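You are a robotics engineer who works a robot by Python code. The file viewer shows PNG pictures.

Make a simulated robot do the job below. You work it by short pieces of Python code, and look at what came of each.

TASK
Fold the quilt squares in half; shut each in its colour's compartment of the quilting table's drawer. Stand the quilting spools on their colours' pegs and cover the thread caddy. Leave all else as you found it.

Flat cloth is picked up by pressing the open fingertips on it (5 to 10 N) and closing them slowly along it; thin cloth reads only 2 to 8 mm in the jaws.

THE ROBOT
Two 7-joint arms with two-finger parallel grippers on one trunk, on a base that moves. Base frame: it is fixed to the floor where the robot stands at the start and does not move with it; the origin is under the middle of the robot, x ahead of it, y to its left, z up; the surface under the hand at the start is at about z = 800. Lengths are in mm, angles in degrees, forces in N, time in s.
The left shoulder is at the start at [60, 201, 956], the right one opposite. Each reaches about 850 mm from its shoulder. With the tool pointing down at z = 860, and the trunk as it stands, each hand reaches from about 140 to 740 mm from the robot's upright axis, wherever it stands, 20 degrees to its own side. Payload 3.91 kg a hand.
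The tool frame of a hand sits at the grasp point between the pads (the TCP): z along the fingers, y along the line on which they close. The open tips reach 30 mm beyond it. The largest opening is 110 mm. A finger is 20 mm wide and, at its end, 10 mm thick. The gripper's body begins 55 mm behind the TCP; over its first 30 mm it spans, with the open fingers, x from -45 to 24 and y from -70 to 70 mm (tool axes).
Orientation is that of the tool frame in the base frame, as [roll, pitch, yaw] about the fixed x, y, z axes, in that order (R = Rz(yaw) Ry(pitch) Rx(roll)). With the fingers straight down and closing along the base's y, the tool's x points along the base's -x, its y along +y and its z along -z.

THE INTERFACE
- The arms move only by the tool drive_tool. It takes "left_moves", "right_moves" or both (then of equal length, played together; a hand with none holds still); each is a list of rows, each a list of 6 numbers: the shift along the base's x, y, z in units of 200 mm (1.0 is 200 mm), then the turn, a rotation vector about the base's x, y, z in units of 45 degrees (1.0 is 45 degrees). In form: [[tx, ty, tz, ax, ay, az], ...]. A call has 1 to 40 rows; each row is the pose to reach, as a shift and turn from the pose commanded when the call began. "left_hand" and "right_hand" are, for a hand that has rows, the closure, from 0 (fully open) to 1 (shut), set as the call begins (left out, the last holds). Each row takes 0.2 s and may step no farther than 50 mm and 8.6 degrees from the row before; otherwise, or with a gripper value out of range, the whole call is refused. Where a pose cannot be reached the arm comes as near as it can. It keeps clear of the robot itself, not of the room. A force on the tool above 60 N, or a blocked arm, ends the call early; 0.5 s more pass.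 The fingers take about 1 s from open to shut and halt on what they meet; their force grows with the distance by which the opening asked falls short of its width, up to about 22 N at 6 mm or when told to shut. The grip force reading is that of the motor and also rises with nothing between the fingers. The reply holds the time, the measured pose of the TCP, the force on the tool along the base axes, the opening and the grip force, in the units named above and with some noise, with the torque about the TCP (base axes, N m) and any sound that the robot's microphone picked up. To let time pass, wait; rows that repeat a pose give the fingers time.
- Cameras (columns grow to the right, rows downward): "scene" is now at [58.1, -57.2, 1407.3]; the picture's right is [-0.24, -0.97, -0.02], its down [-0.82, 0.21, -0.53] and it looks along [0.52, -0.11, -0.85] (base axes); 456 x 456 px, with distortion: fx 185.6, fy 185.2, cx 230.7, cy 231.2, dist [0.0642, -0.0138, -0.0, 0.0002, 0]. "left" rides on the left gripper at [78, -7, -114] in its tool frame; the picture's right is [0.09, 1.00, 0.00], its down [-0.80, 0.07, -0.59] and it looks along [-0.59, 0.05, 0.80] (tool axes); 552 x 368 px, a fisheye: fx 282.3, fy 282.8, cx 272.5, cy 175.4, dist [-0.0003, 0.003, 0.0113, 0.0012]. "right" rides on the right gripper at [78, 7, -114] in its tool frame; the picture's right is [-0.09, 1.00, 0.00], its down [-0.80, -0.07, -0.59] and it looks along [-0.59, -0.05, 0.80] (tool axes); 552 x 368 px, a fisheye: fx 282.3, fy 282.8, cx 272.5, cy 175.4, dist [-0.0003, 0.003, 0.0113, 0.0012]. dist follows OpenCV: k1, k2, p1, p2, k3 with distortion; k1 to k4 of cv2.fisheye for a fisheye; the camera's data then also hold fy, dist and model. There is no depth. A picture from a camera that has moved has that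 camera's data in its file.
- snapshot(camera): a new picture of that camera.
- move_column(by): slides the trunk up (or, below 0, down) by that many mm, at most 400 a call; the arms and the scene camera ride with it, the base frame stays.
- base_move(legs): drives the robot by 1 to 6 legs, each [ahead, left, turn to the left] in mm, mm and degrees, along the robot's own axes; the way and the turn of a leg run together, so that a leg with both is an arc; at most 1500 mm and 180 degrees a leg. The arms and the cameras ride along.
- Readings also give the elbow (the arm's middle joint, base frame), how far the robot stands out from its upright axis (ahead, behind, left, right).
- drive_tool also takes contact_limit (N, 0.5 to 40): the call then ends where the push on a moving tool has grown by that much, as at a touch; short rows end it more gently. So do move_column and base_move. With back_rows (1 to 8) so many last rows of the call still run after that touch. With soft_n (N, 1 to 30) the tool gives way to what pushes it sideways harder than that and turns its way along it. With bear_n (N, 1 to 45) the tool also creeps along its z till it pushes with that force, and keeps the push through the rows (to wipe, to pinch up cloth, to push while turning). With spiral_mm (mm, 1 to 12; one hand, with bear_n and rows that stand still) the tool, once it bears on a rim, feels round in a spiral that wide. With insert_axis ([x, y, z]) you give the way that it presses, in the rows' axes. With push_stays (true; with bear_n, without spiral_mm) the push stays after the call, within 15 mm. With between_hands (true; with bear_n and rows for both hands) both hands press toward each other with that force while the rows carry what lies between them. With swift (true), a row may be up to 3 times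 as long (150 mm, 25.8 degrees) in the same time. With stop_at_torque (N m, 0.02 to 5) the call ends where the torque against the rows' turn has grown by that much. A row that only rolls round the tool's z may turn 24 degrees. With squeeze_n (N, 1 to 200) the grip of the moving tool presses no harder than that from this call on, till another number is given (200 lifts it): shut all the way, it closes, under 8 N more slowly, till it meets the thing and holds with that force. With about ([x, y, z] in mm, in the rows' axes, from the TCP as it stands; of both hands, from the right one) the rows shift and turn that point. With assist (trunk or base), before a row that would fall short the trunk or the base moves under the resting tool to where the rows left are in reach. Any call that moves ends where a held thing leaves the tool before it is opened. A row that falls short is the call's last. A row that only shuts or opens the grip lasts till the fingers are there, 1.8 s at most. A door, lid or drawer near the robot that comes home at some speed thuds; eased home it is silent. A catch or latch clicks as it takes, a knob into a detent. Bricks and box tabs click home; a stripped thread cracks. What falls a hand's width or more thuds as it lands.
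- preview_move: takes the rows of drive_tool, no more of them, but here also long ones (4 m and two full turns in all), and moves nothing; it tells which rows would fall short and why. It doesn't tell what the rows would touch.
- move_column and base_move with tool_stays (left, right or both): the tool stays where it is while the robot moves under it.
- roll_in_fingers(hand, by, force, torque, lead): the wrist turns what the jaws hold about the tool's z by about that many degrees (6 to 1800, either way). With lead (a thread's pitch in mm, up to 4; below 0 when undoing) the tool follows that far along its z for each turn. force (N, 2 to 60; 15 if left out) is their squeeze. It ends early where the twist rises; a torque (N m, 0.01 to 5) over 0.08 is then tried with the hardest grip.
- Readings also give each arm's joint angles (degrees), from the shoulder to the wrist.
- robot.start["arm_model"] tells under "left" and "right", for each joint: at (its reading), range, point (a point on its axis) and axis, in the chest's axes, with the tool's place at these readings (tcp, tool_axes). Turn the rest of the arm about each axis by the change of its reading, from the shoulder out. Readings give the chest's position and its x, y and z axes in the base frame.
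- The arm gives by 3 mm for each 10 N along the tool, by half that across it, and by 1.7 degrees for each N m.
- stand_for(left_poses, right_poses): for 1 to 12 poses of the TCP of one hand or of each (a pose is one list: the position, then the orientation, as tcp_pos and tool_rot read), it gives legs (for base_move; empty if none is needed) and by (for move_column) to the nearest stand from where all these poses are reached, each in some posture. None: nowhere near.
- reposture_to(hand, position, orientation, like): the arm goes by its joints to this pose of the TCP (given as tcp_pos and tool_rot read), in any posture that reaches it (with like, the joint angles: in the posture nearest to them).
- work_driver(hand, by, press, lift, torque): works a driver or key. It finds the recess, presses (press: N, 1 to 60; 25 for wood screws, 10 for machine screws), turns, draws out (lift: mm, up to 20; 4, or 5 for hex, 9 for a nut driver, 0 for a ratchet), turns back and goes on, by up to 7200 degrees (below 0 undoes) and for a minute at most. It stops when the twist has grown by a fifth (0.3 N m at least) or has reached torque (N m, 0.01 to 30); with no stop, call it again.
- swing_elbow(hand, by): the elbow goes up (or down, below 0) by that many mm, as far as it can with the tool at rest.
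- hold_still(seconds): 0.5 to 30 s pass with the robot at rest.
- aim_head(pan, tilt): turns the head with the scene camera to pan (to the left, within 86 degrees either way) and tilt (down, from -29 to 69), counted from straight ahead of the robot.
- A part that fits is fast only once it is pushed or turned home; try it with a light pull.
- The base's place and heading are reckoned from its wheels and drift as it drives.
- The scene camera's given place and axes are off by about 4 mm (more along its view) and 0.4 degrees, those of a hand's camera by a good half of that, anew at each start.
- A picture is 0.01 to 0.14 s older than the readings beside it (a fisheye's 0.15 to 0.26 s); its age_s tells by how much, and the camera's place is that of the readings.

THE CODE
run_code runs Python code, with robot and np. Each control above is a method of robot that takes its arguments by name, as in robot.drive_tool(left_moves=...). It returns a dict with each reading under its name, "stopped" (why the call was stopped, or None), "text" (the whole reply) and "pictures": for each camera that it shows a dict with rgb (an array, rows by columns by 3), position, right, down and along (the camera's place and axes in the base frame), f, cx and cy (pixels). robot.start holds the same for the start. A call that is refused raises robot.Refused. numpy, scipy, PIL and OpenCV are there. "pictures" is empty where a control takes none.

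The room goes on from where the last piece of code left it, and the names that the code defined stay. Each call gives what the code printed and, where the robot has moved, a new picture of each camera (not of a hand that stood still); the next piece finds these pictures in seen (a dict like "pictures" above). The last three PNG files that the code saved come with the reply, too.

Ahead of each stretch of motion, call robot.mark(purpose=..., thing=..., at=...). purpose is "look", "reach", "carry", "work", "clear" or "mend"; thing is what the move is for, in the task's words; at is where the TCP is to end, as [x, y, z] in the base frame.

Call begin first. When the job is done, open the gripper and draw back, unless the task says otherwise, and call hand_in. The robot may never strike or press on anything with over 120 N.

Request:
begin()

```text
The code runs in /workdir/runs/start0.
time_s: 0.0
left_tcp_pos: [466.5, 73.0, 851.0]
left_tool_rot: [179.7, 0.1, 180.0]
left_contact_force: [-0.5, -0.6, -0.4]
left_wrist_torque: [0.02, -0.01, 0.0]
left_width: 110.2
left_grasp_force: 0.1
left_joint angles: [-20.2, 34.6, -3.0, 100.5, -20.9, 51.7, 31.6]
left_elbow: [239.3, 236.2, 1243.4]
right_tcp_pos: [489.8, -390.4, 913.2]
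right_tool_rot: [179.9, 0.4, -179.8]
right_contact_force: [-1.2, -0.3, 0.0]
right_wrist_torque: [0.03, 0.01, 0.0]
right_width: 110.0
right_grasp_force: 0.0
right_joint angles: [6.6, 21.9, -7.2, 86.3, -19.6, 66.9, -6.6]
right_elbow: [186.6, -324.6, 1246.2]
trunk travel left (down, up): [-400.0, 190.0]
robot x, y, heading: [-1.1, 0.3, -0.1]
stands out: [534.0, 287.0, 286.0, 460.0]
chest position: [13.6, -28.3, 960.9]
chest axes: [[0.9999, 0.0002, -0.0135], [0.0002, 0.9996, 0.0287], [0.0135, -0.0287, 0.9995]]
head pan, tilt: [-13.8, 56.7]
at 0 s; pictures: scene, right, left
```

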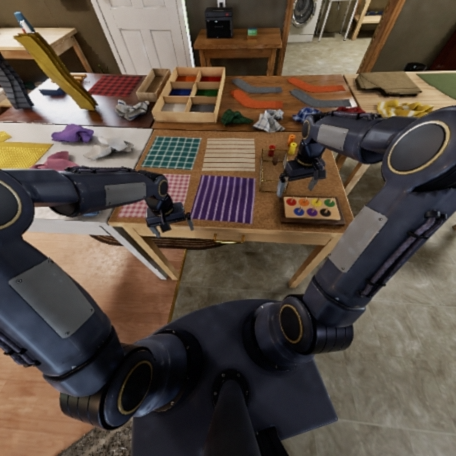

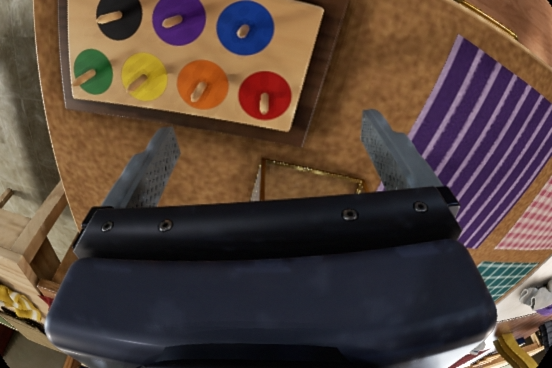

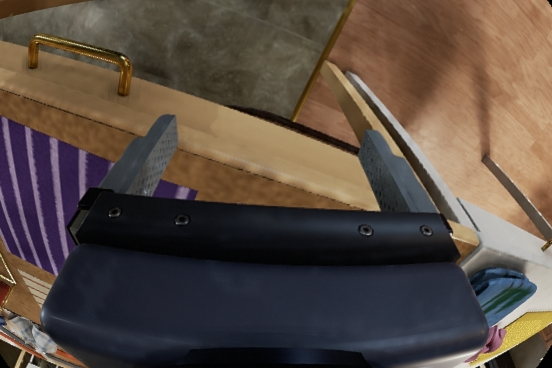

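```python
from PIL import Image
import cv2, json
print(robot.start.keys())
P=robot.start['pictures']
for k,v in P.items():
    print(k,{a:b for a,b in v.items() if a!='rgb'})
def up(pic,box=None,s=4,name='a.png'):
    im=Image.fromarray(np.asarray(pic['rgb']).astype(np.uint8))
    if box: im=im.crop(box)
    im=im.resize((int(im.width*s),int(im.height*s)),Image.LANCZOS); im.save(name)
up(P['scene'],(90,50,380,290),4,'a.png')
up(P['scene'],None,2.5,'b.png')
print(robot.start['arm_model'])
print([m for m in dir(robot) if not m.startswith('_')])
```

```text
dict_keys(['stopped', 'text', 'time_s', 'left_tcp_pos', 'left_tool_rot', 'left_contact_force', 'left_wrist_torque', 'left_width', 'left_grasp_force', 'left_joint angles', 'left_elbow', 'right_tcp_pos', 'right_tool_rot', 'right_contact_force', 'right_wrist_torque', 'right_width', 'right_grasp_force', 'right_joint angles', 'right_elbow', 'trunk travel left (down, up)', 'robot x, y, heading', 'stands out', 'chest position', 'chest axes', 'head pan, tilt', 'pictures', 'arm_model'])
scene {'position': array([  58.1,  -57.2, 1407.3]), 'right': array([-0.2384, -0.9709, -0.0247]), 'down': array([-0.8194,  0.2147, -0.5315]), 'along': array([ 0.5213, -0.1065, -0.8467]), 'f': 185.6, 'cx': 230.7, 'cy': 231.2, 'fy': 185.2, 'dist': array([ 0.0642, -0.0138, -0.    ,  0.0002,  0.    ]), 'model': 'radial', 'age_s': 0.04}
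right {'position': array([ 409.7, -383.4, 1025.6]), 'right': array([0.0868, 0.9962, 0.0033]), 'down': array([ 0.798 , -0.0715,  0.5984]), 'along': array([ 0.5964, -0.0493, -0.8013]), 'f': 282.3, 'cx': 272.5, 'cy': 175.4, 'fy': 282.8, 'dist': array([-0.0003,  0.003 ,  0.0113,  0.0012]), 'model': 'fisheye', 'age_s': 0.167}
left {'position': array([388.6,  64.7, 963.6]), 'right': array([-0.0865,  0.9962,  0.003 ]), 'down': array([0.7996, 0.0676, 0.5966]), 'along': array([ 0.5942,  0.054 , -0.8025]), 'f': 282.3, 'cx': 272.5, 'cy': 175.4, 'fy': 282.8, 'dist': array([-0.0003,  0.003 ,  0.0113,  0.0012]), 'model': 'fisheye', 'age_s': 0.22}
{'left': {'at': [-20.22, 34.64, -2.97, 100.48, -20.9, 51.73, 31.55], 'range': [[-129.0, 129.0], [-84.0, 118.0], [-147.0, 147.0], [2.0, 152.0], [-164.0, 164.0], [-115.0, 115.0], [-172.0, 172.0]], 'point': [[49.2, 169.2, -159.0], [47.2, 228.7, -9.5], [100.1, 241.0, 76.1], [223.6, 269.8, 275.8], [292.2, 225.5, 218.3], [437.8, 131.4, 96.1], [439.9, 127.6, 26.2]], 'axis': [[-0.0126, 0.3697, 0.9291], [0.3503, 0.8719, -0.3422], [-0.522, -0.1217, -0.8442], [0.3096, 0.8952, -0.3204], [-0.6865, 0.4436, 0.5761], [0.5239, 0.8512, -0.0311], [-0.0295, 0.0546, 0.9981]], 'slides': [False, False, False, False, False, False, False], 'tcp': [443.9, 120.2, -108.5], 'tool_axes': [[-0.9996, -0.0006, -0.0295], [0.001, 0.9985, -0.0546], [0.0295, -0.0546, -0.9981]]}, 'right': {'at': [6.64, 21.91, -7.24, 86.3, -19.62, 66.95, -6.56], 'range': [[-129.0, 129.0], [-84.0, 118.0], [-147.0, 147.0], [2.0, 152.0], [-164.0, 164.0], [-115.0, 115.0], [-172.0, 172.0]], 'point': [[49.1, -123.2, -150.6], [47.0, -174.0, 2.1], [83.4, -207.8, 90.4], [168.3, -286.8, 296.7], [260.9, -299.2, 261.2], [457.4, -325.6, 185.9], [459.7, -329.4, 116.0]], 'axis': [[0.0128, 0.3158, -0.9488], [0.1113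, 0.9425, 0.3152], [0.3589, -0.3339, 0.8716], [0.2272, 0.937, 0.2654], [0.9266, -0.1241, -0.355], [0.1134, 0.9922, -0.051], [0.0329, -0.0551, -0.998]], 'slides': [False, False, False, False, False, False, False], 'tcp': [464.2, -336.9, -18.7], 'tool_axes': [[-0.9995, -0.0026, -0.0328], [-0.0008, 0.9985, -0.0552], [0.0329, -0.0551, -0.998]]}}
['Refused', 'start']
at 0 s; pictures: a.png, b.png
```

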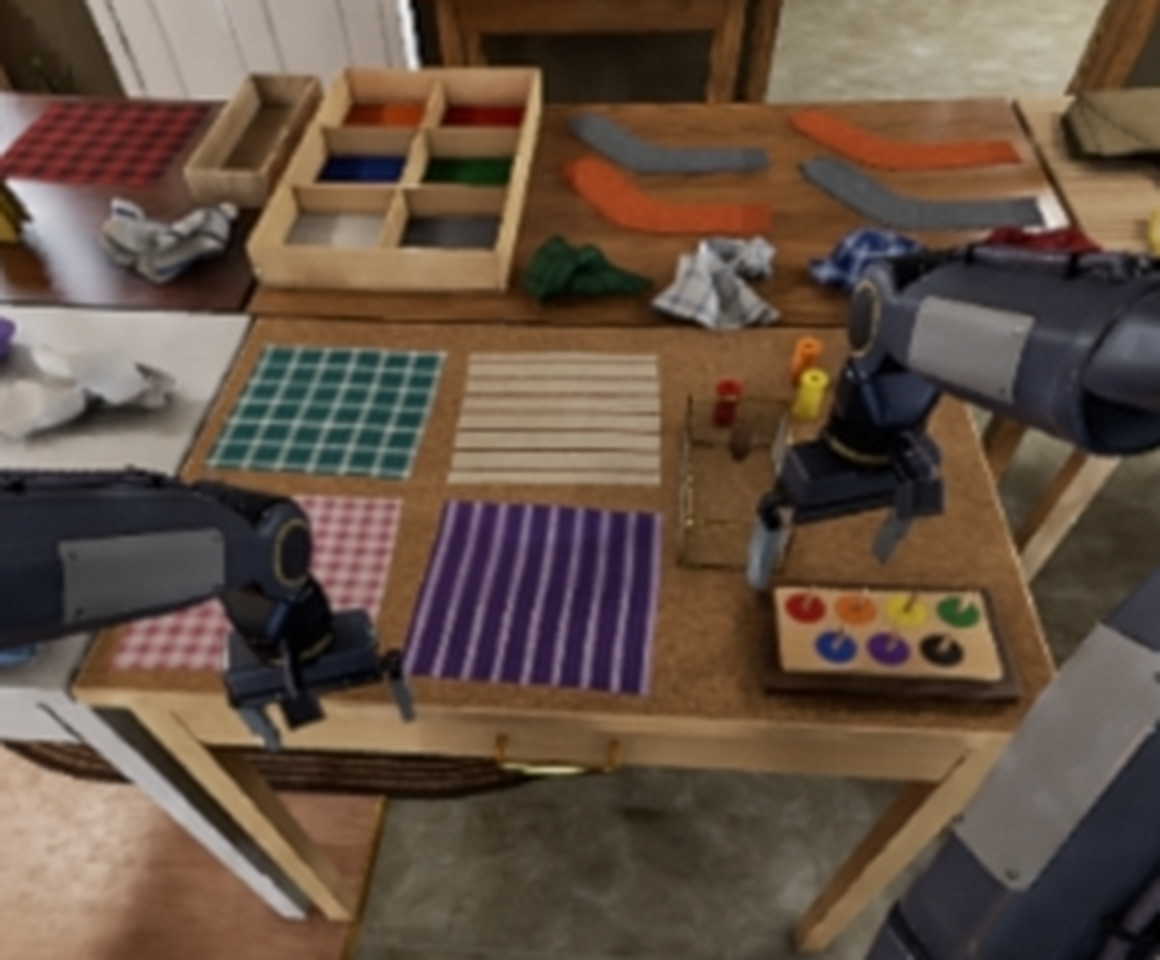

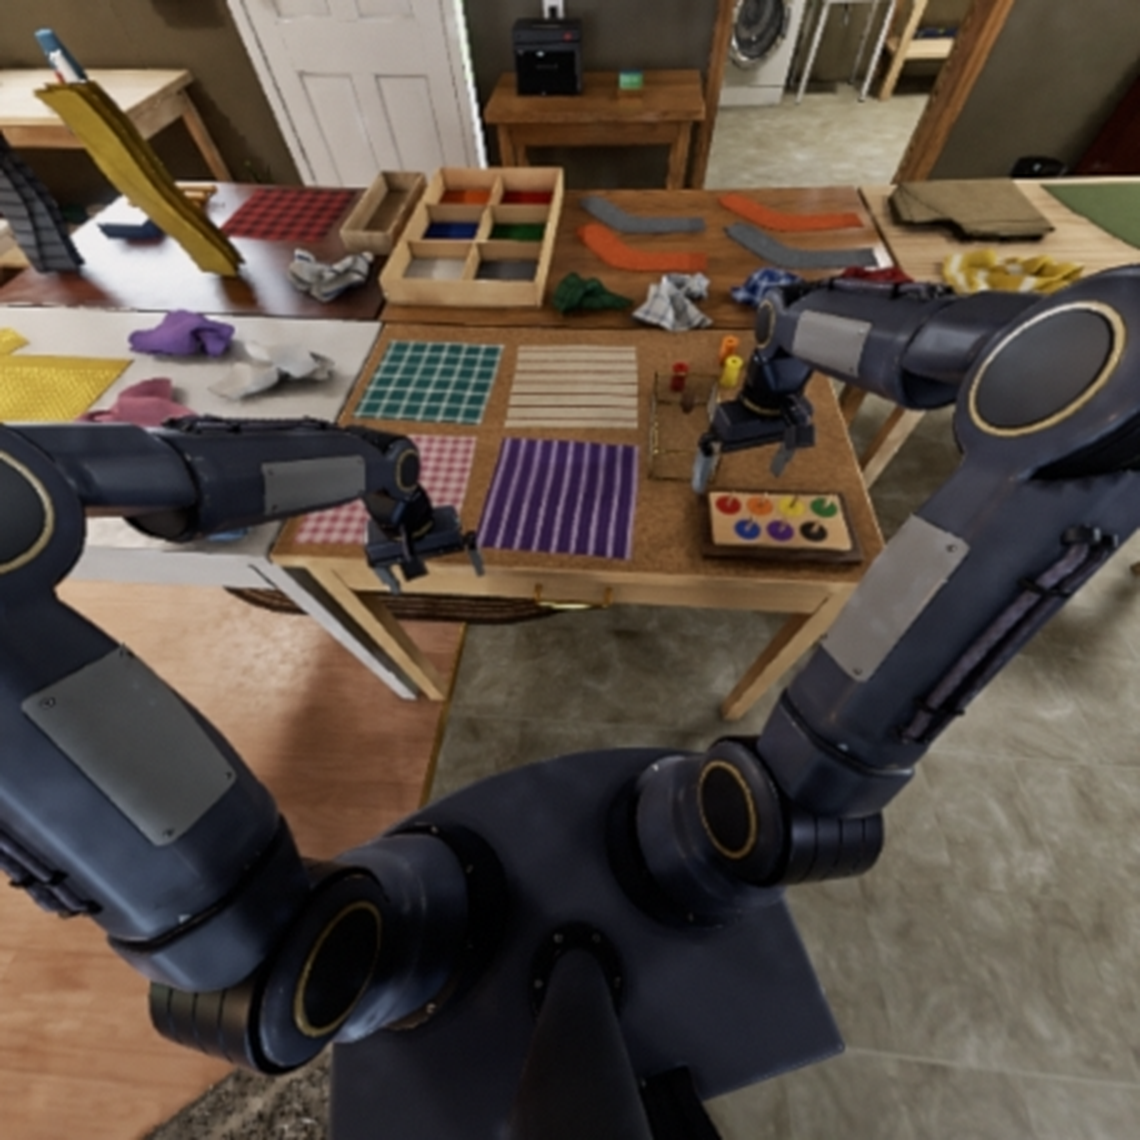

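```python
from scipy.spatial.transform import Rotation as Rot
from PIL import ImageDraw
def K(p): return np.array([[p['f'],0,p['cx']],[0,p.get('fy',p['f']),p['cy']],[0,0,1.]])
def Rc(p): return np.array([p['right'],p['down'],p['along']],float)
def proj(p,X):
    X=np.atleast_2d(np.asarray(X,float)); c=(X-np.asarray(p['position']))@Rc(p).T
    d=np.asarray(p['dist'],float)
    if p['model']=='fisheye':
        r=np.hypot(c[:,0],c[:,1]); th=np.arctan2(r,c[:,2])
        td=th*(1+d[0]*th**2+d[1]*th**4+d[2]*th**6+d[3]*th**8)
        x=c[:,0]/np.maximum(r,1e-9)*td; y=c[:,1]/np.maximum(r,1e-9)*td
    else:
        z=np.maximum(c[:,2],1e-3)
        a=c[:,0]/z;b=c[:,1]/z;r2=a*a+b*b;k=1+d[0]*r2+d[1]*r2**2+d[4]*r2**3
        x=a*k+2*d[2]*a*b+d[3]*(r2+2*a*a); y=b*k+d[2]*(r2+2*b*b)+2*d[3]*a*b
        x[r2>4]=1e3
    return np.c_[x*p['f']+p['cx'],y*p['fy']+p['cy']]
def ray(p,uv):
    uv=np.atleast_2d(np.asarray(uv,float)); d=np.asarray(p['dist'],float)
    if p['model']=='fisheye':
        x=(uv[:,0]-p['cx'])/p['f'];y=(uv[:,1]-p['cy'])/p['fy'];td=np.hypot(x,y);th=td.copy()
        for _ in range(30):
            th=th-(th*(1+d[0]*th**2+d[1]*th**4+d[2]*th**6+d[3]*th**8)-td)/(1+3*d[0]*th**2+5*d[1]*th**4+7*d[2]*th**6+9*d[3]*th**8)
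        c=np.c_[x/np.maximum(td,1e-9)*np.sin(th),y/np.maximum(td,1e-9)*np.sin(th),np.cos(th)]
    else:
        n=cv2.undistortPoints(uv.reshape(-1,1,2),K(p),d).reshape(-1,2); c=np.c_[n,np.ones(len(n))]
    v=c@Rc(p); return v/np.linalg.norm(v,axis=1,keepdims=True)
def onz(p,uv,z):
    v=ray(p,uv);o=np.asarray(p['position']);return o+v*((z-o[2])/v[:,2])[:,None]
def tri(*obs):
    A=np.zeros((3,3));b=np.zeros(3)
    for p,uv in obs:
        v=ray(p,uv)[0];M=np.eye(3)-np.outer(v,v);A+=M;b+=M@np.asarray(p['position'])
    X=np.linalg.solve(A,b)
    return X.round(1),[np.round(proj(p,X)[0]-np.array(uv),1) for p,uv in obs]
def ortho(p,z,xr,yr,s=1.5,name='o.png',grid=50,marks=()):
    H=int((xr[1]-xr[0])*s);W=int((yr[1]-yr[0])*s)
    xx,yy=np.meshgrid(xr[1]-np.arange(H)/s,yr[1]-np.arange(W)/s,indexing='ij')
    uv=proj(p,np.c_[xx.ravel(),yy.ravel(),np.full(xx.size,z)]).astype(np.float32)
    im=cv2.remap(np.asarray(p['rgb']).astype(np.uint8),uv[:,0].reshape(H,W),uv[:,1].reshape(H,W),cv2.INTER_CUBIC)
    if name is None: return im
    I=Image.fromarray(im);D=ImageDraw.Draw(I,'RGBA')
    if grid:
        for x in range(int(np.ceil(xr[0]/grid))*grid,int(xr[1])+1,grid):
            D.line([(0,(xr[1]-x)*s),(W,(xr[1]-x)*s)],fill=(0,255,255,70));D.text((2,(xr[1]-x)*s),str(x),fill=(255,255,0,255))
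        for y in range(int(np.ceil(yr[0]/grid))*grid,int(yr[1])+1,grid):
            D.line([((yr[1]-y)*s,0),((yr[1]-y)*s,H)],fill=(0,255,255,70));D.text(((yr[1]-y)*s+2,2),str(y),fill=(255,255,0,255))
    for m in marks:
        u=(yr[1]-m[1])*s;v=(xr[1]-m[0])*s;D.ellipse([u-3,v-3,u+3,v+3],outline=(255,0,255,255))
    I.save(name);return im
ortho(P['scene'],800,(300,1100),(-700,400),1.2,'a.png')
up(P['right'],None,2.5,'b.png');up(P['left'],None,2.5,'c.png')
```

```text
at 0 s; pictures: a.png, b.png, c.png
```

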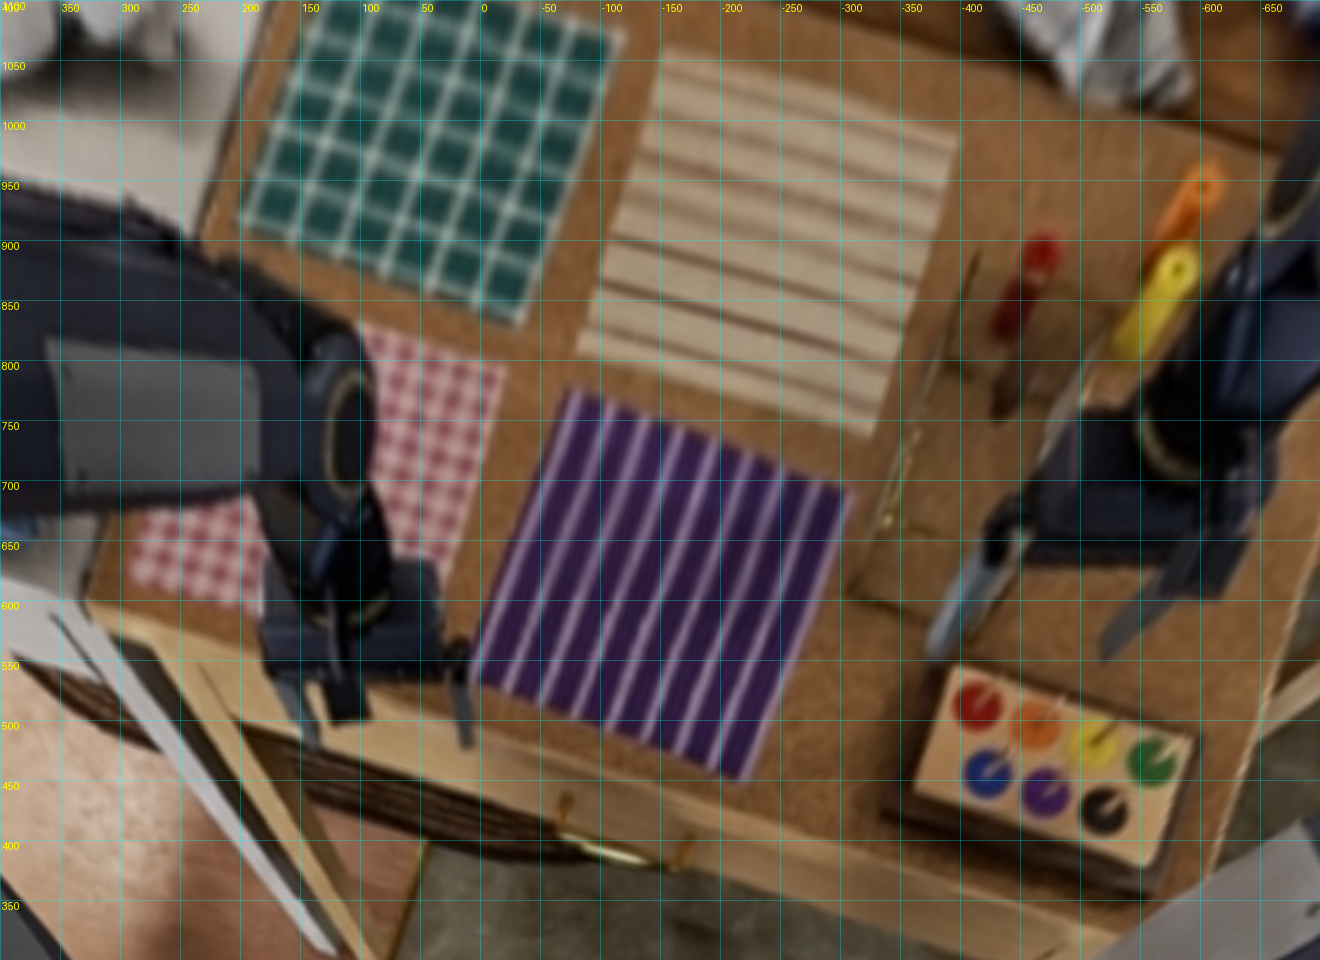

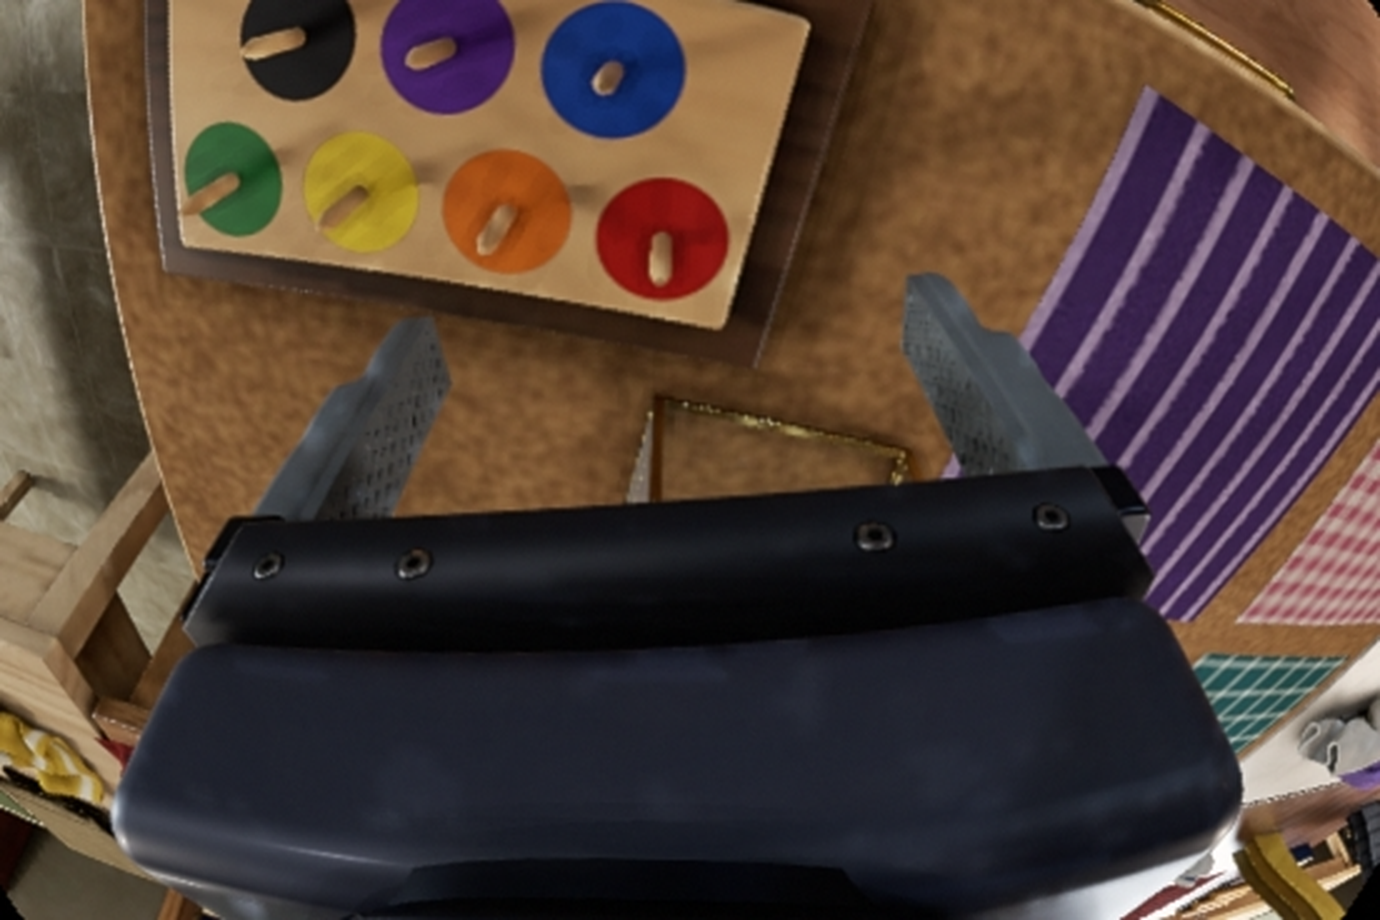

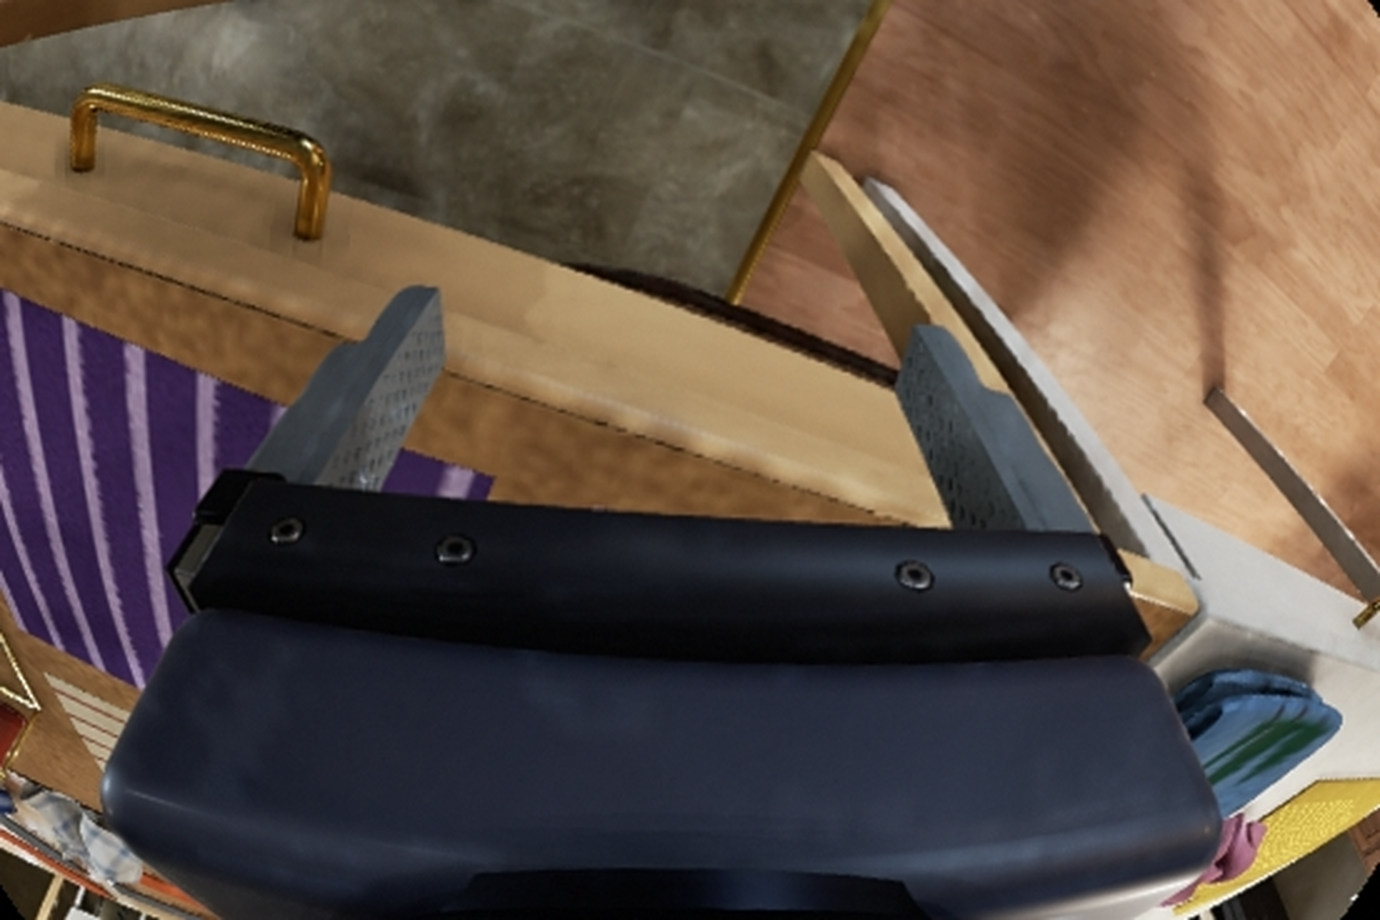

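```python
S0=P['scene'];R0=P['right'];L0=P['left']
def upg(pic,box,s,name,step=10):
    im=Image.fromarray(np.asarray(pic['rgb']).astype(np.uint8)).crop(box)
    im=im.resize((int(im.width*s),int(im.height*s)),Image.BICUBIC);D=ImageDraw.Draw(im,'RGBA')
    for x in range(int(np.ceil(box[0]/step))*step,box[2],step):
        u=(x-box[0]+.5)*s;D.line([(u,0),(u,6)],fill=(255,255,0,255));D.text((u+2,6),str(x),fill=(255,255,0,255))
    for y in range(int(np.ceil(box[1]/step))*step,box[3],step):
        v=(y-box[1]+.5)*s;D.line([(0,v),(6,v)],fill=(255,255,0,255));D.text((8,v-4),str(y),fill=(255,255,0,255))
    im.save(name)
def px(box,s,u,v): return (box[0]+u/s-.5,box[1]+v/s-.5)
f=lambda u,v:px((0,0),2.5,u,v)
g=lambda u,v:px((90,50),4,u,v)
print('purple near right',tri((S0,g(647,694)),(R0,f(1148,87))))
print('purple near left',tri((S0,g(403,675)),(L0,f(493,476))))
print('purple far left',tri((S0,g(447,500)),(R0,f(1380,440))))
print('handle root L',tri((S0,g(503,736)),(L0,f(309,236))))
print('handle root R',tri((S0,g(615,740)),(L0,f(82,168))))
print('handle cor L',tri((S0,g(503,766)),(L0,f(312,148))))
print('handle cor R',tri((S0,g(611,770)),(L0,f(88,97))))
print('red',tri((S0,g(805,607)),(R0,f(662,238))))
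print('green',tri((S0,g(957,611)),(R0,f(233,179))))
print('blue',tri((S0,g(836,647)),(R0,f(613,69))))
upg(S0,(240,115,360,235),9,'a.png')
upg(S0,(100,190,350,260),5,'b.png')
```

```text
purple near right (array([ 441.5, -221.5,  804.4]), [array([0.6, 0.8]), array([2.1, 4.2])])
purple near left (array([549.4,  12.5, 777.9]), [array([0.1, 0.3]), array([0.1, 1.7])])
purple far left (array([595.3, -75.1, 891.9]), [array([ 4. , 12.6]), array([ 9.3, 41.2])])
handle root L (array([483.9, -75. , 720.7]), [array([-0.1,  0.5]), array([-0.9,  2.1])])
handle root R (array([ 446.9, -190.5,  722.5]), [array([-0.1,  0.6]), array([-0.9,  2.3])])
handle cor L (array([447.1, -67.7, 722.4]), [array([-0.1,  0.4]), array([-0.9,  1.5])])
handle cor R (array([ 415. , -177.2,  721.7]), [array([-0. ,  0.2]), array([-0.3,  0.7])])
red (array([ 481.1, -392.9,  838.6]), [array([0.6, 0.5]), array([2.7, 3.2])])
green (array([ 438.4, -522.5,  841.3]), [array([-0.6,  0.3]), array([-2.7,  0.7])])
blue (array([ 430.9, -401.8,  836.2]), [array([0.3, 0.1]), array([1.4, 1. ])])
at 0 s; pictures: a.png, b.png
```

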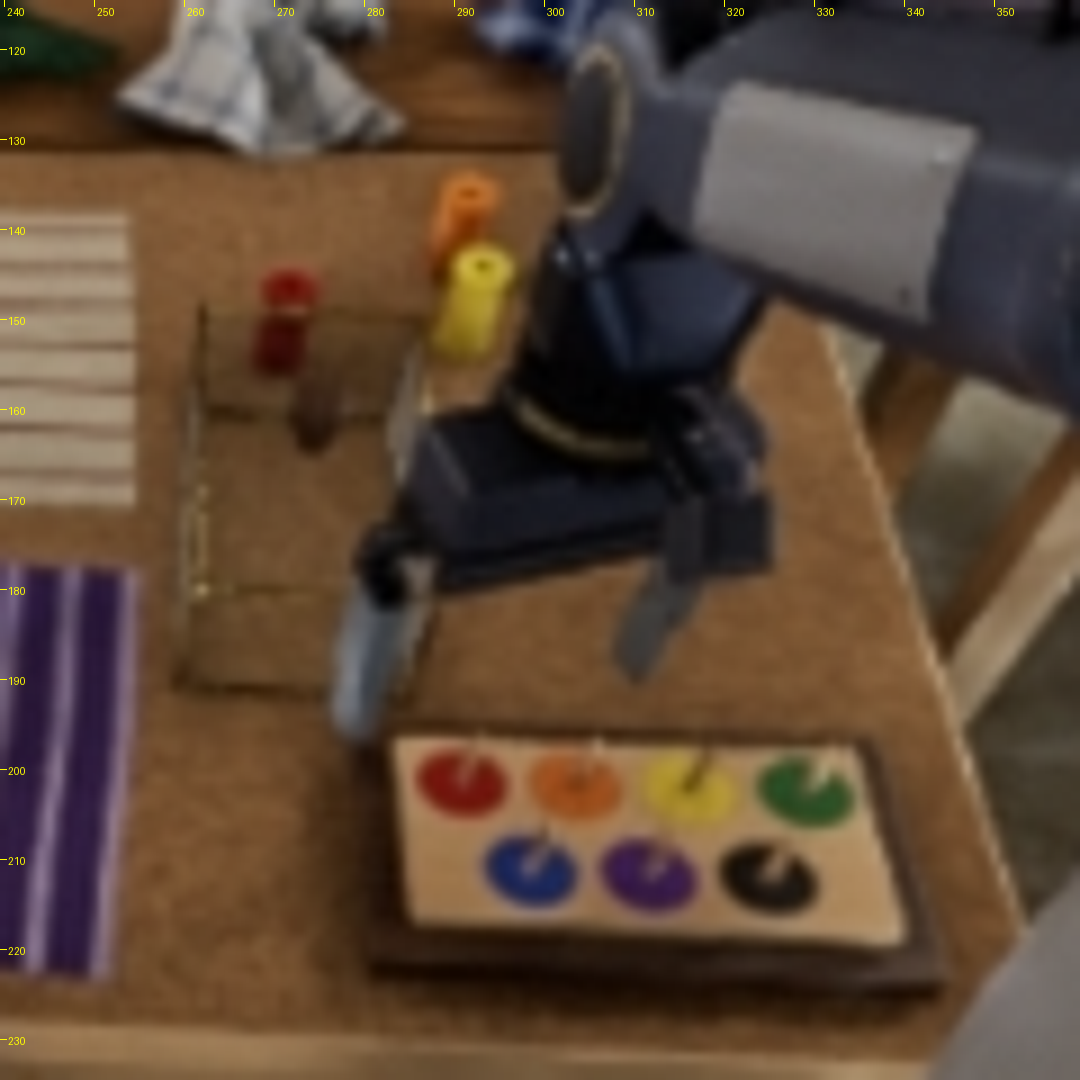

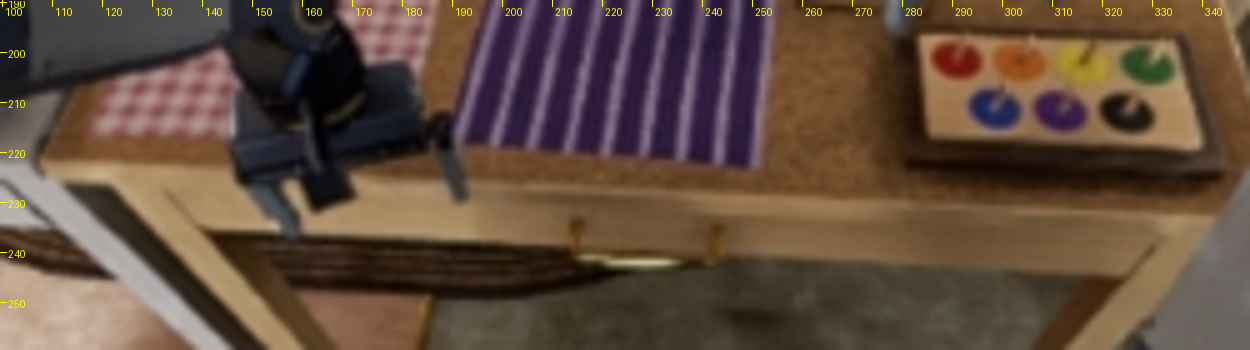

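```python
st=robot.start
def Rm(rpy): return Rot.from_euler('xyz',rpy,degrees=True)
def row(p0,R0_,p1,R1_):
    return list((np.array(p1)-np.array(p0))/200)+list(np.degrees((R1_*R0_.inv()).as_rotvec())/45)
pl=st['left_tcp_pos'];Rl=Rm(st['left_tool_rot'])
D=Rm([180,0,180])
r=robot.preview_move(left_moves=[row(pl,Rl,[700,200,830],D),row(pl,Rl,[740,200,830],D),row(pl,Rl,[800,200,830],D)])
print(r)
for z in (700,600,500,400):
    r=robot.preview_move(left_moves=[row(pl,Rl,[350,100,z],D),row(pl,Rl,[50,0,z],D)])
    print(z,r['text'])
print(robot.stand_for(left_poses=[[1050,100,830,180,0,163]]))
print(robot.stand_for(left_poses=[[1400,100,830,180,0,163]]))
```

```text
{'stopped': None, 'text': 'left hand would fall short: row 2, 3 (row 2: joint 4 at its end (1 is at the shoulder); short by 30.0 mm and 0.0 degrees; no clear posture reaches the last pose from here; it does with the base 200.0 mm ahead and 0.0 to the left; with assist the robot looks for a place from which the rows are in reach)', 'left hand would fall short': 'row 2, 3 (row 2: joint 4 at its end (1 is at the shoulder); short by 30.0 mm and 0.0 degrees; no clear posture reaches the last pose from here; it does with the base 200.0 mm ahead and 0.0 to the left; with assist the robot looks for a place from which the rows are in reach)', 'pictures': {}}
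700 left hand would fall short: row 2 (row 2: the arm would meet the robot's body; short by 178.0 mm and 0.0 degrees; no clear posture reaches the last pose from here; it does with the base -100.0 mm ahead and 0.0 to the left and the trunk moved by -150.0; with assist the robot looks for a place from which the rows are in reach)
600 left hand would fall short: row 2 (row 2: the arm would meet the robot's body; short by 261.0 mm and 0.0 degrees; no clear posture reaches the last pose from here; it does with the base -100.0 mm ahead and 0.0 to the left and the trunk moved by -300.0; with assist the robot looks for a place from which the rows are in reach)
500 left hand would fall short: row 2 (row 2: the arm would meet the robot's body; short by 191.0 mm and 0.0 degrees; no clear posture reaches the last pose from here; it does with the base -200.0 mm ahead and 0.0 to the left; with assist the robot looks for a place from which the rows are in reach)
400 left hand would fall short: row 2 (row 2: joint 2 at its end (1 is at the shoulder); short by 96.0 mm and 0.0 degrees; no clear posture reaches the last pose from here; it does with the base -200.0 mm ahead and 0.0 to the left; with assist the robot looks for a place from which the rows are in reach)
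{'stopped': None, 'text': 'legs: [[375.0, 0.0, 0.0], [0.0, 0.0, -60.0]]\nby: -200.0', 'legs': [[375.0, 0.0, 0.0], [0.0, 0.0, -60.0]], 'by': -200.0, 'pictures': {}}
{'stopped': None, 'text': 'legs: None\nby: None', 'legs': None, 'by': None, 'pictures': {}}
at 0 s; pictures: scene
```

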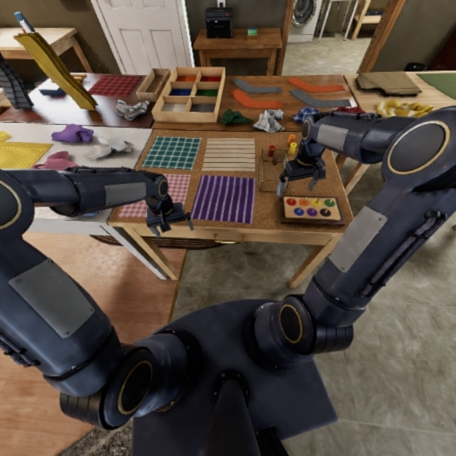

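```python
import re
def Rtool(zdir,ydir):
    z=np.array(zdir,float);z/=np.linalg.norm(z);y=np.array(ydir,float);y-=z*(y@z);y/=np.linalg.norm(y)
    return Rot.from_matrix(np.c_[np.cross(y,z),y,z])
T=Rtool([-1,0,-1],[0,1,0])
for z in (850,800,750,700,650,600,550,500,450,400,350,300):
    r=robot.preview_move(left_moves=[row(pl,Rl,[400,20,z],T),row(pl,Rl,[0,-20,z],T)])
    print(z,r['text'][:150])
```

```text
850 every row is in reach
800 left hand would fall short: row 2 (row 2: the arm would meet the robot's body; short by 225.0 mm and 0.0 degrees; the last pose is in reach with the t
750 left hand would fall short: row 2 (row 2: the arm would meet the robot's body; short by 225.0 mm and 0.0 degrees; the last pose is in reach with the t
700 left hand would fall short: row 2 (row 2: the arm would meet the robot's body; short by 201.0 mm and 0.0 degrees; the last pose is in reach with the t
650 left hand would fall short: row 2 (row 2: the arm would meet the robot's body; short by 184.0 mm and 0.0 degrees; the last pose is in reach with the t
600 left hand would fall short: row 2 (row 2: the arm would meet the robot's body; short by 183.0 mm and 0.0 degrees; the last pose is in reach with the t
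550 left hand would fall short: row 2 (row 2: the arm would meet the robot's body; short by 180.0 mm and 0.0 degrees; the last pose is in reach with the t
500 left hand would fall short: row 2 (row 2: the arm would meet the robot's body; short by 34.0 mm and 0.0 degrees; the last pose is in reach with the tr
450 left hand would fall short: row 2 (row 2: the arm would meet the robot's body; short by 13.0 mm and 0.0 degrees; the last pose is in reach with the tr
400 left hand would fall short: row 1, 2 (row 1: joint 2 at its end (1 is at the shoulder); short by 32.0 mm and 3.0 degrees; no clear posture reaches the
350 left hand would fall short: row 1, 2 (row 1: joint 2 at its end (1 is at the shoulder); short by 71.0 mm and 6.0 degrees; no clear posture reaches the
300 left hand would fall short: row 1, 2 (row 1: joint 2 at its end (1 is at the shoulder); short by 111.0 mm and 10.0 degrees; no clear posture reaches t
at 0 s; pictures: scene
```

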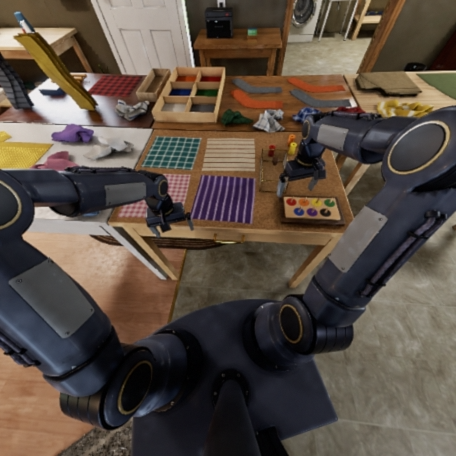

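```python
for nm,T,y0 in (('toward -x',Rtool([-1,-0.0,-0.15],[0,1,0]),0),('toward -y',Rtool([0,-1,-0.2],[-1,0,0]),0)):
  print(nm)
  for z in (800,750,700,650,600,550,500,450):
    xs=list(range(380,-21,-20))
    rows=[row(pl,Rl,[x,y0,z],T) for x in xs]
    r=robot.preview_move(left_moves=rows)
    t=r['text'];m=re.search(r'row ([\d, ]+) \(row (\d+): ([^;]*);([^;]*)',t)
    print(z, (xs[int(m.group(2))-1],m.group(3),m.group(4),m.group(1)) if m else t[:200])
```

```text
toward -x
800 (380, 'joint 6 at its end (1 is at the shoulder)', ' short by 13.0 mm and 9.0 degrees', '1, 2, 9, 10, 11, 12, 13, 14, 15, 16, 17, 18, 19, 20, 21')
750 (380, 'joint 6 at its end (1 is at the shoulder)', ' short by 11.0 mm and 6.0 degrees', '1, 9, 10, 11, 12, 13, 14, 15, 16, 17, 18, 19, 20, 21')
700 (380, 'joint 6 at its end (1 is at the shoulder)', ' short by 13.0 mm and 6.0 degrees', '1, 10, 11, 12, 13, 14, 15, 16, 17, 18, 19, 20, 21')
650 (380, 'joint 6 at its end (1 is at the shoulder)', ' short by 17.0 mm and 6.0 degrees', '1, 2, 15, 16, 17, 18, 19, 20, 21')
600 (380, 'joint 6 at its end (1 is at the shoulder)', ' short by 26.0 mm and 8.0 degrees', '1, 2, 16, 17, 18, 19, 20, 21')
550 (380, 'joint 6 at its end (1 is at the shoulder)', ' short by 40.0 mm and 10.0 degrees', '1, 2, 3')
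500 (380, 'joint 2, 6 at its end (1 is at the shoulder)', ' short by 60.0 mm and 13.0 degrees', '1, 2, 3, 4, 5, 6, 7, 8, 9, 15, 16, 17, 18, 19, 20, 21')
450 (380, 'joint 2 at its end (1 is at the shoulder)', ' short by 90.0 mm and 17.0 degrees', '1, 2, 3, 4, 5, 6, 7, 8, 9, 10, 11, 12, 13, 14, 15, 16, 17, 18, 19, 20, 21')
toward -y
800 (260, "the arm would meet the robot's body", ' short by 6.0 mm and 0.0 degrees', '7, 8, 9, 10, 11, 12, 13, 14, 15, 16, 17, 18, 19, 20, 21')
750 (260, "the arm would meet the robot's body", ' short by 7.0 mm and 0.0 degrees', '7, 8, 9, 10, 11, 12, 13, 14, 15, 16, 17, 18, 19, 20, 21')
700 (260, "the arm would meet the robot's body", ' short by 6.0 mm and 0.0 degrees', '7, 8, 9, 10, 11, 12, 13, 14, 15, 16, 17, 18, 19, 20, 21')
650 (220, "the arm would meet the robot's body", ' short by 9.0 mm and 0.0 degrees', '9, 10, 11, 12, 13, 14, 15, 16, 17, 18, 19, 20, 21')
600 (180, "the arm would meet the robot's body", ' short by 22.0 mm and 0.0 degrees', '11, 12, 13, 14, 15, 16, 17, 18, 19, 20, 21')
550 every row is in reach
500 every row is in reach
450 every row is in reach
at 0 s; pictures: scene
```

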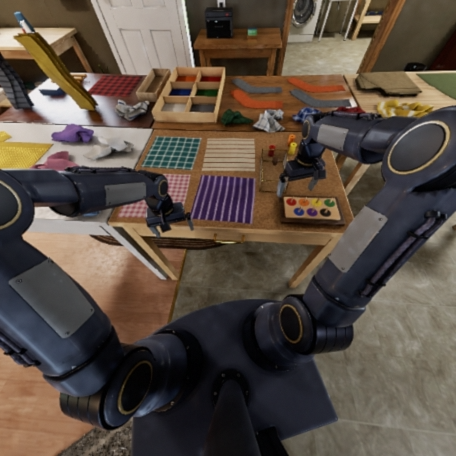

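```python
b5=lambda u,v:px((100,190),5,u,v)
E=onz(L0,[f(0,224),f(200,290),f(340,340),f(450,374),f(700,455),f(930,523)],800);print(E.round(0))
E2=onz(S0,[b5(42,153),b5(640,186),b5(1200,213)],800);print(E2.round(0))
for e in (E,E2):
    a=np.polyfit(e[:,1],e[:,0],1);print(np.degrees(np.arctan(a[0])),a)
TH=-17.0
def setTH(t):
    global TH,RT,U,V
    TH=t;RT=Rot.from_euler('z',TH,degrees=True);U=RT.apply([1,0,0]);V=RT.apply([0,1,0])
setTH(-17.0)
def B(p): return RT.apply(np.asarray(p,float))
def Tb(p): return RT.inv().apply(np.asarray(p,float))
def tp(p):
    q=dict(p)
    for k in ('position','right','down','along'): q[k]=Tb(p[k])
    return q
ortho(tp(S0),800,(400,1200),(-550,550),1.2,'a.png')
print(Tb(E).round(0),Tb(E2).round(0))
print(Tb([[483.9,-75,721],[446.9,-190.5,722],[447.1,-67.7,722],[415,-177.2,722]]).round(0))
T=Rtool([0,-1,-0.2],[-1,0,0])
for z in (550,500,450):
    xs=list(range(380,-300,-20))
    r=robot.preview_move(left_moves=[row(pl,Rl,[x,0,z],T) for x in xs])
    t=r['text'];m=re.search(r'row ([\d, ]+) \(row (\d+): ([^;]*);([^;]*)',t)
    print(z, (xs[int(m.group(2))-1],m.group(3),m.group(4),m.group(1)) if m else t[:200])
```

```text
[[ 441. -154.  800.]
 [ 467.  -70.  800.]
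 [ 483.  -24.  800.]
 [ 492.    9.  800.]
 [ 515.   81.  800.]
 [ 537.  161.  800.]]
[[ 607.  329.  800.]
 [ 455. -126.  800.]
 [ 326. -524.  800.]]
17.023984309597257 [3.06188473e-01 4.89138811e+02]
18.29052472672495 [3.30534928e-01 4.98268934e+02]
[[467. -19. 800.]
 [467.  70. 800.]
 [469. 118. 800.]
 [468. 152. 800.]
 [469. 228. 800.]
 [467. 311. 800.]] [[ 485.  492.  800.]
 [ 473.   12.  800.]
 [ 465. -406.  800.]]
[[485.  70. 721.]
 [483. -52. 722.]
 [447.  66. 722.]
 [449. -48. 722.]]
550 (-40, "the arm would meet the robot's body", ' short by 14.0 mm and 0.0 degrees', '22, 23, 24, 25, 26, 27, 28, 29, 30, 31, 32, 33, 34')
500 (-40, "the arm would meet the robot's body", ' short by 13.0 mm and 0.0 degrees', '22, 23, 24, 25, 26, 27, 28, 29, 30, 31, 32, 33, 34')
450 (-40, "the arm would meet the robot's body", ' short by 13.0 mm and 0.0 degrees', '22, 23, 24, 25, 26, 27, 28, 29, 30, 31, 32, 33, 34')
at 0 s; pictures: scene, a.png
```

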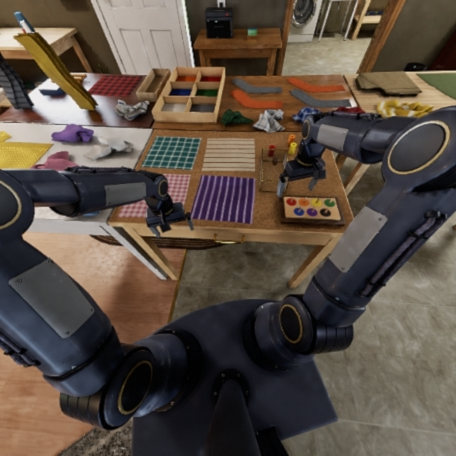

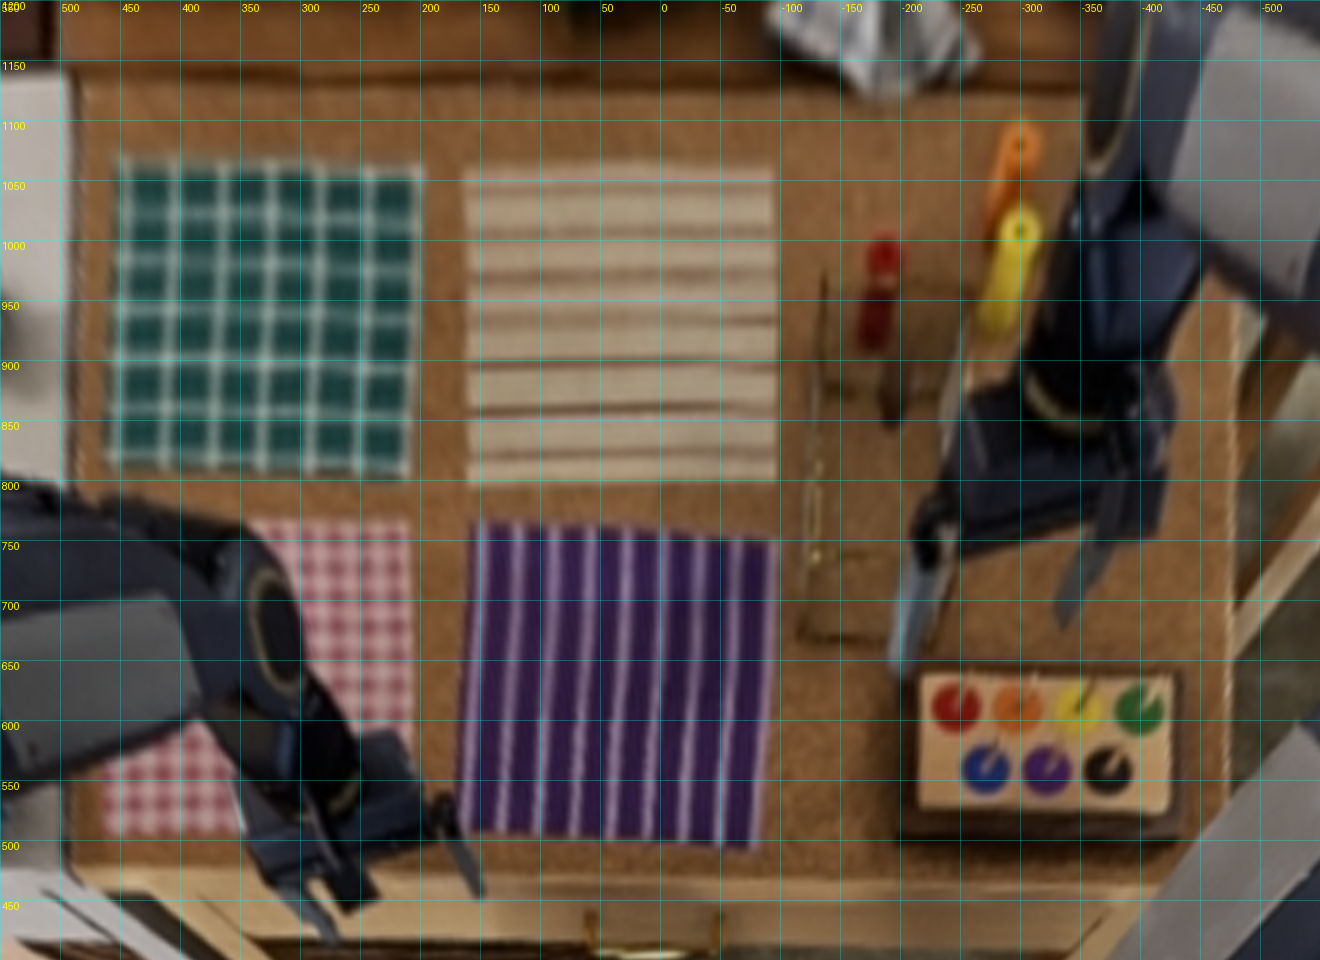

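```python
ortho(tp(S0),0,(-900,1200),(-1200,1200),0.45,'a.png',grid=200)
def RTt(zdir,ydir): return Rtool(zdir,ydir)   # table frame
def hyp(hand,poses,stand,dz,cur=None):
    # poses in table frame; stand=(u,v,heading rel. table); preview from the present state
    cur=cur or st
    p0=cur[hand+'_tcp_pos'];R0_=Rm(cur[hand+'_tool_rot'])
    bx,by,bh=cur['robot x, y, heading'];Rb=Rot.from_euler('z',bh,degrees=True);Rs=Rot.from_euler('z',stand[2],degrees=True)
    rows=[]
    for p,R_ in poses:
        q=Rb.apply(Rs.inv().apply(np.array(p,float)-[stand[0],stand[1],dz]))+[bx,by,0]
        rows.append(row(p0,R0_,q,Rb*Rs.inv()*R_))
    return robot.preview_move(**{hand+'_moves':rows})['text']
for a in (30,40):
  c,s=np.cos(np.radians(a)),np.sin(np.radians(a))
  for sg in (1,-1):
    Th=Rtool([c,0,-s],[sg*s,0,sg*c])
    ps=[([380,9,760],Th)]+[([u,9,727],Th) for u in (440,340,240,190,140,90)]
    print(a,sg,'L',hyp('left',ps,(-280,0,0),150)[:230])
    print(a,sg,'R',hyp('right',ps,(-280,0,0),150)[:230])
```

```text
30 1 L left hand would fall short: row 7 (row 7: the arm would meet the robot's body; short by 31.0 mm and 0.0 degrees; the last pose is in reach with the trunk moved by 50.0 mm; with assist the robot looks for a place from which the row
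30 1 R right hand would fall short: row 7 (row 7: the arm would meet the robot's body; short by 29.0 mm and 0.0 degrees; the last pose is in reach with the trunk moved by 50.0 mm; with assist the robot looks for a place from which the ro
30 -1 L left hand would fall short: row 7 (row 7: the arm would meet the robot's body; short by 34.0 mm and 0.0 degrees; the last pose is in reach with the trunk moved by 50.0 mm; with assist the robot looks for a place from which the row
30 -1 R right hand would fall short: row 7 (row 7: the arm would meet the robot's body; short by 31.0 mm and 0.0 degrees; the last pose is in reach with the trunk moved by 50.0 mm; with assist the robot looks for a place from which the ro
40 1 L left hand would fall short: row 7 (row 7: the arm would meet the robot's body; short by 21.0 mm and 0.0 degrees; the last pose is in reach with the trunk moved by 50.0 mm; with assist the robot looks for a place from which the row
40 1 R right hand would fall short: row 7 (row 7: the arm would meet the robot's body; short by 22.0 mm and 0.0 degrees; the last pose is in reach with the trunk moved by 50.0 mm; with assist the robot looks for a place from which the ro
40 -1 L left hand would fall short: row 7 (row 7: the arm would meet the robot's body; short by 22.0 mm and 0.0 degrees; the last pose is in reach with the trunk moved by 50.0 mm; with assist the robot looks for a place from which the row
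40 -1 R right hand would fall short: row 7 (row 7: the arm would meet the robot's body; short by 23.0 mm and 0.0 degrees; the last pose is in reach with the trunk moved by 50.0 mm; with assist the robot looks for a place from which the ro
at 0 s; pictures: scene, a.png
```

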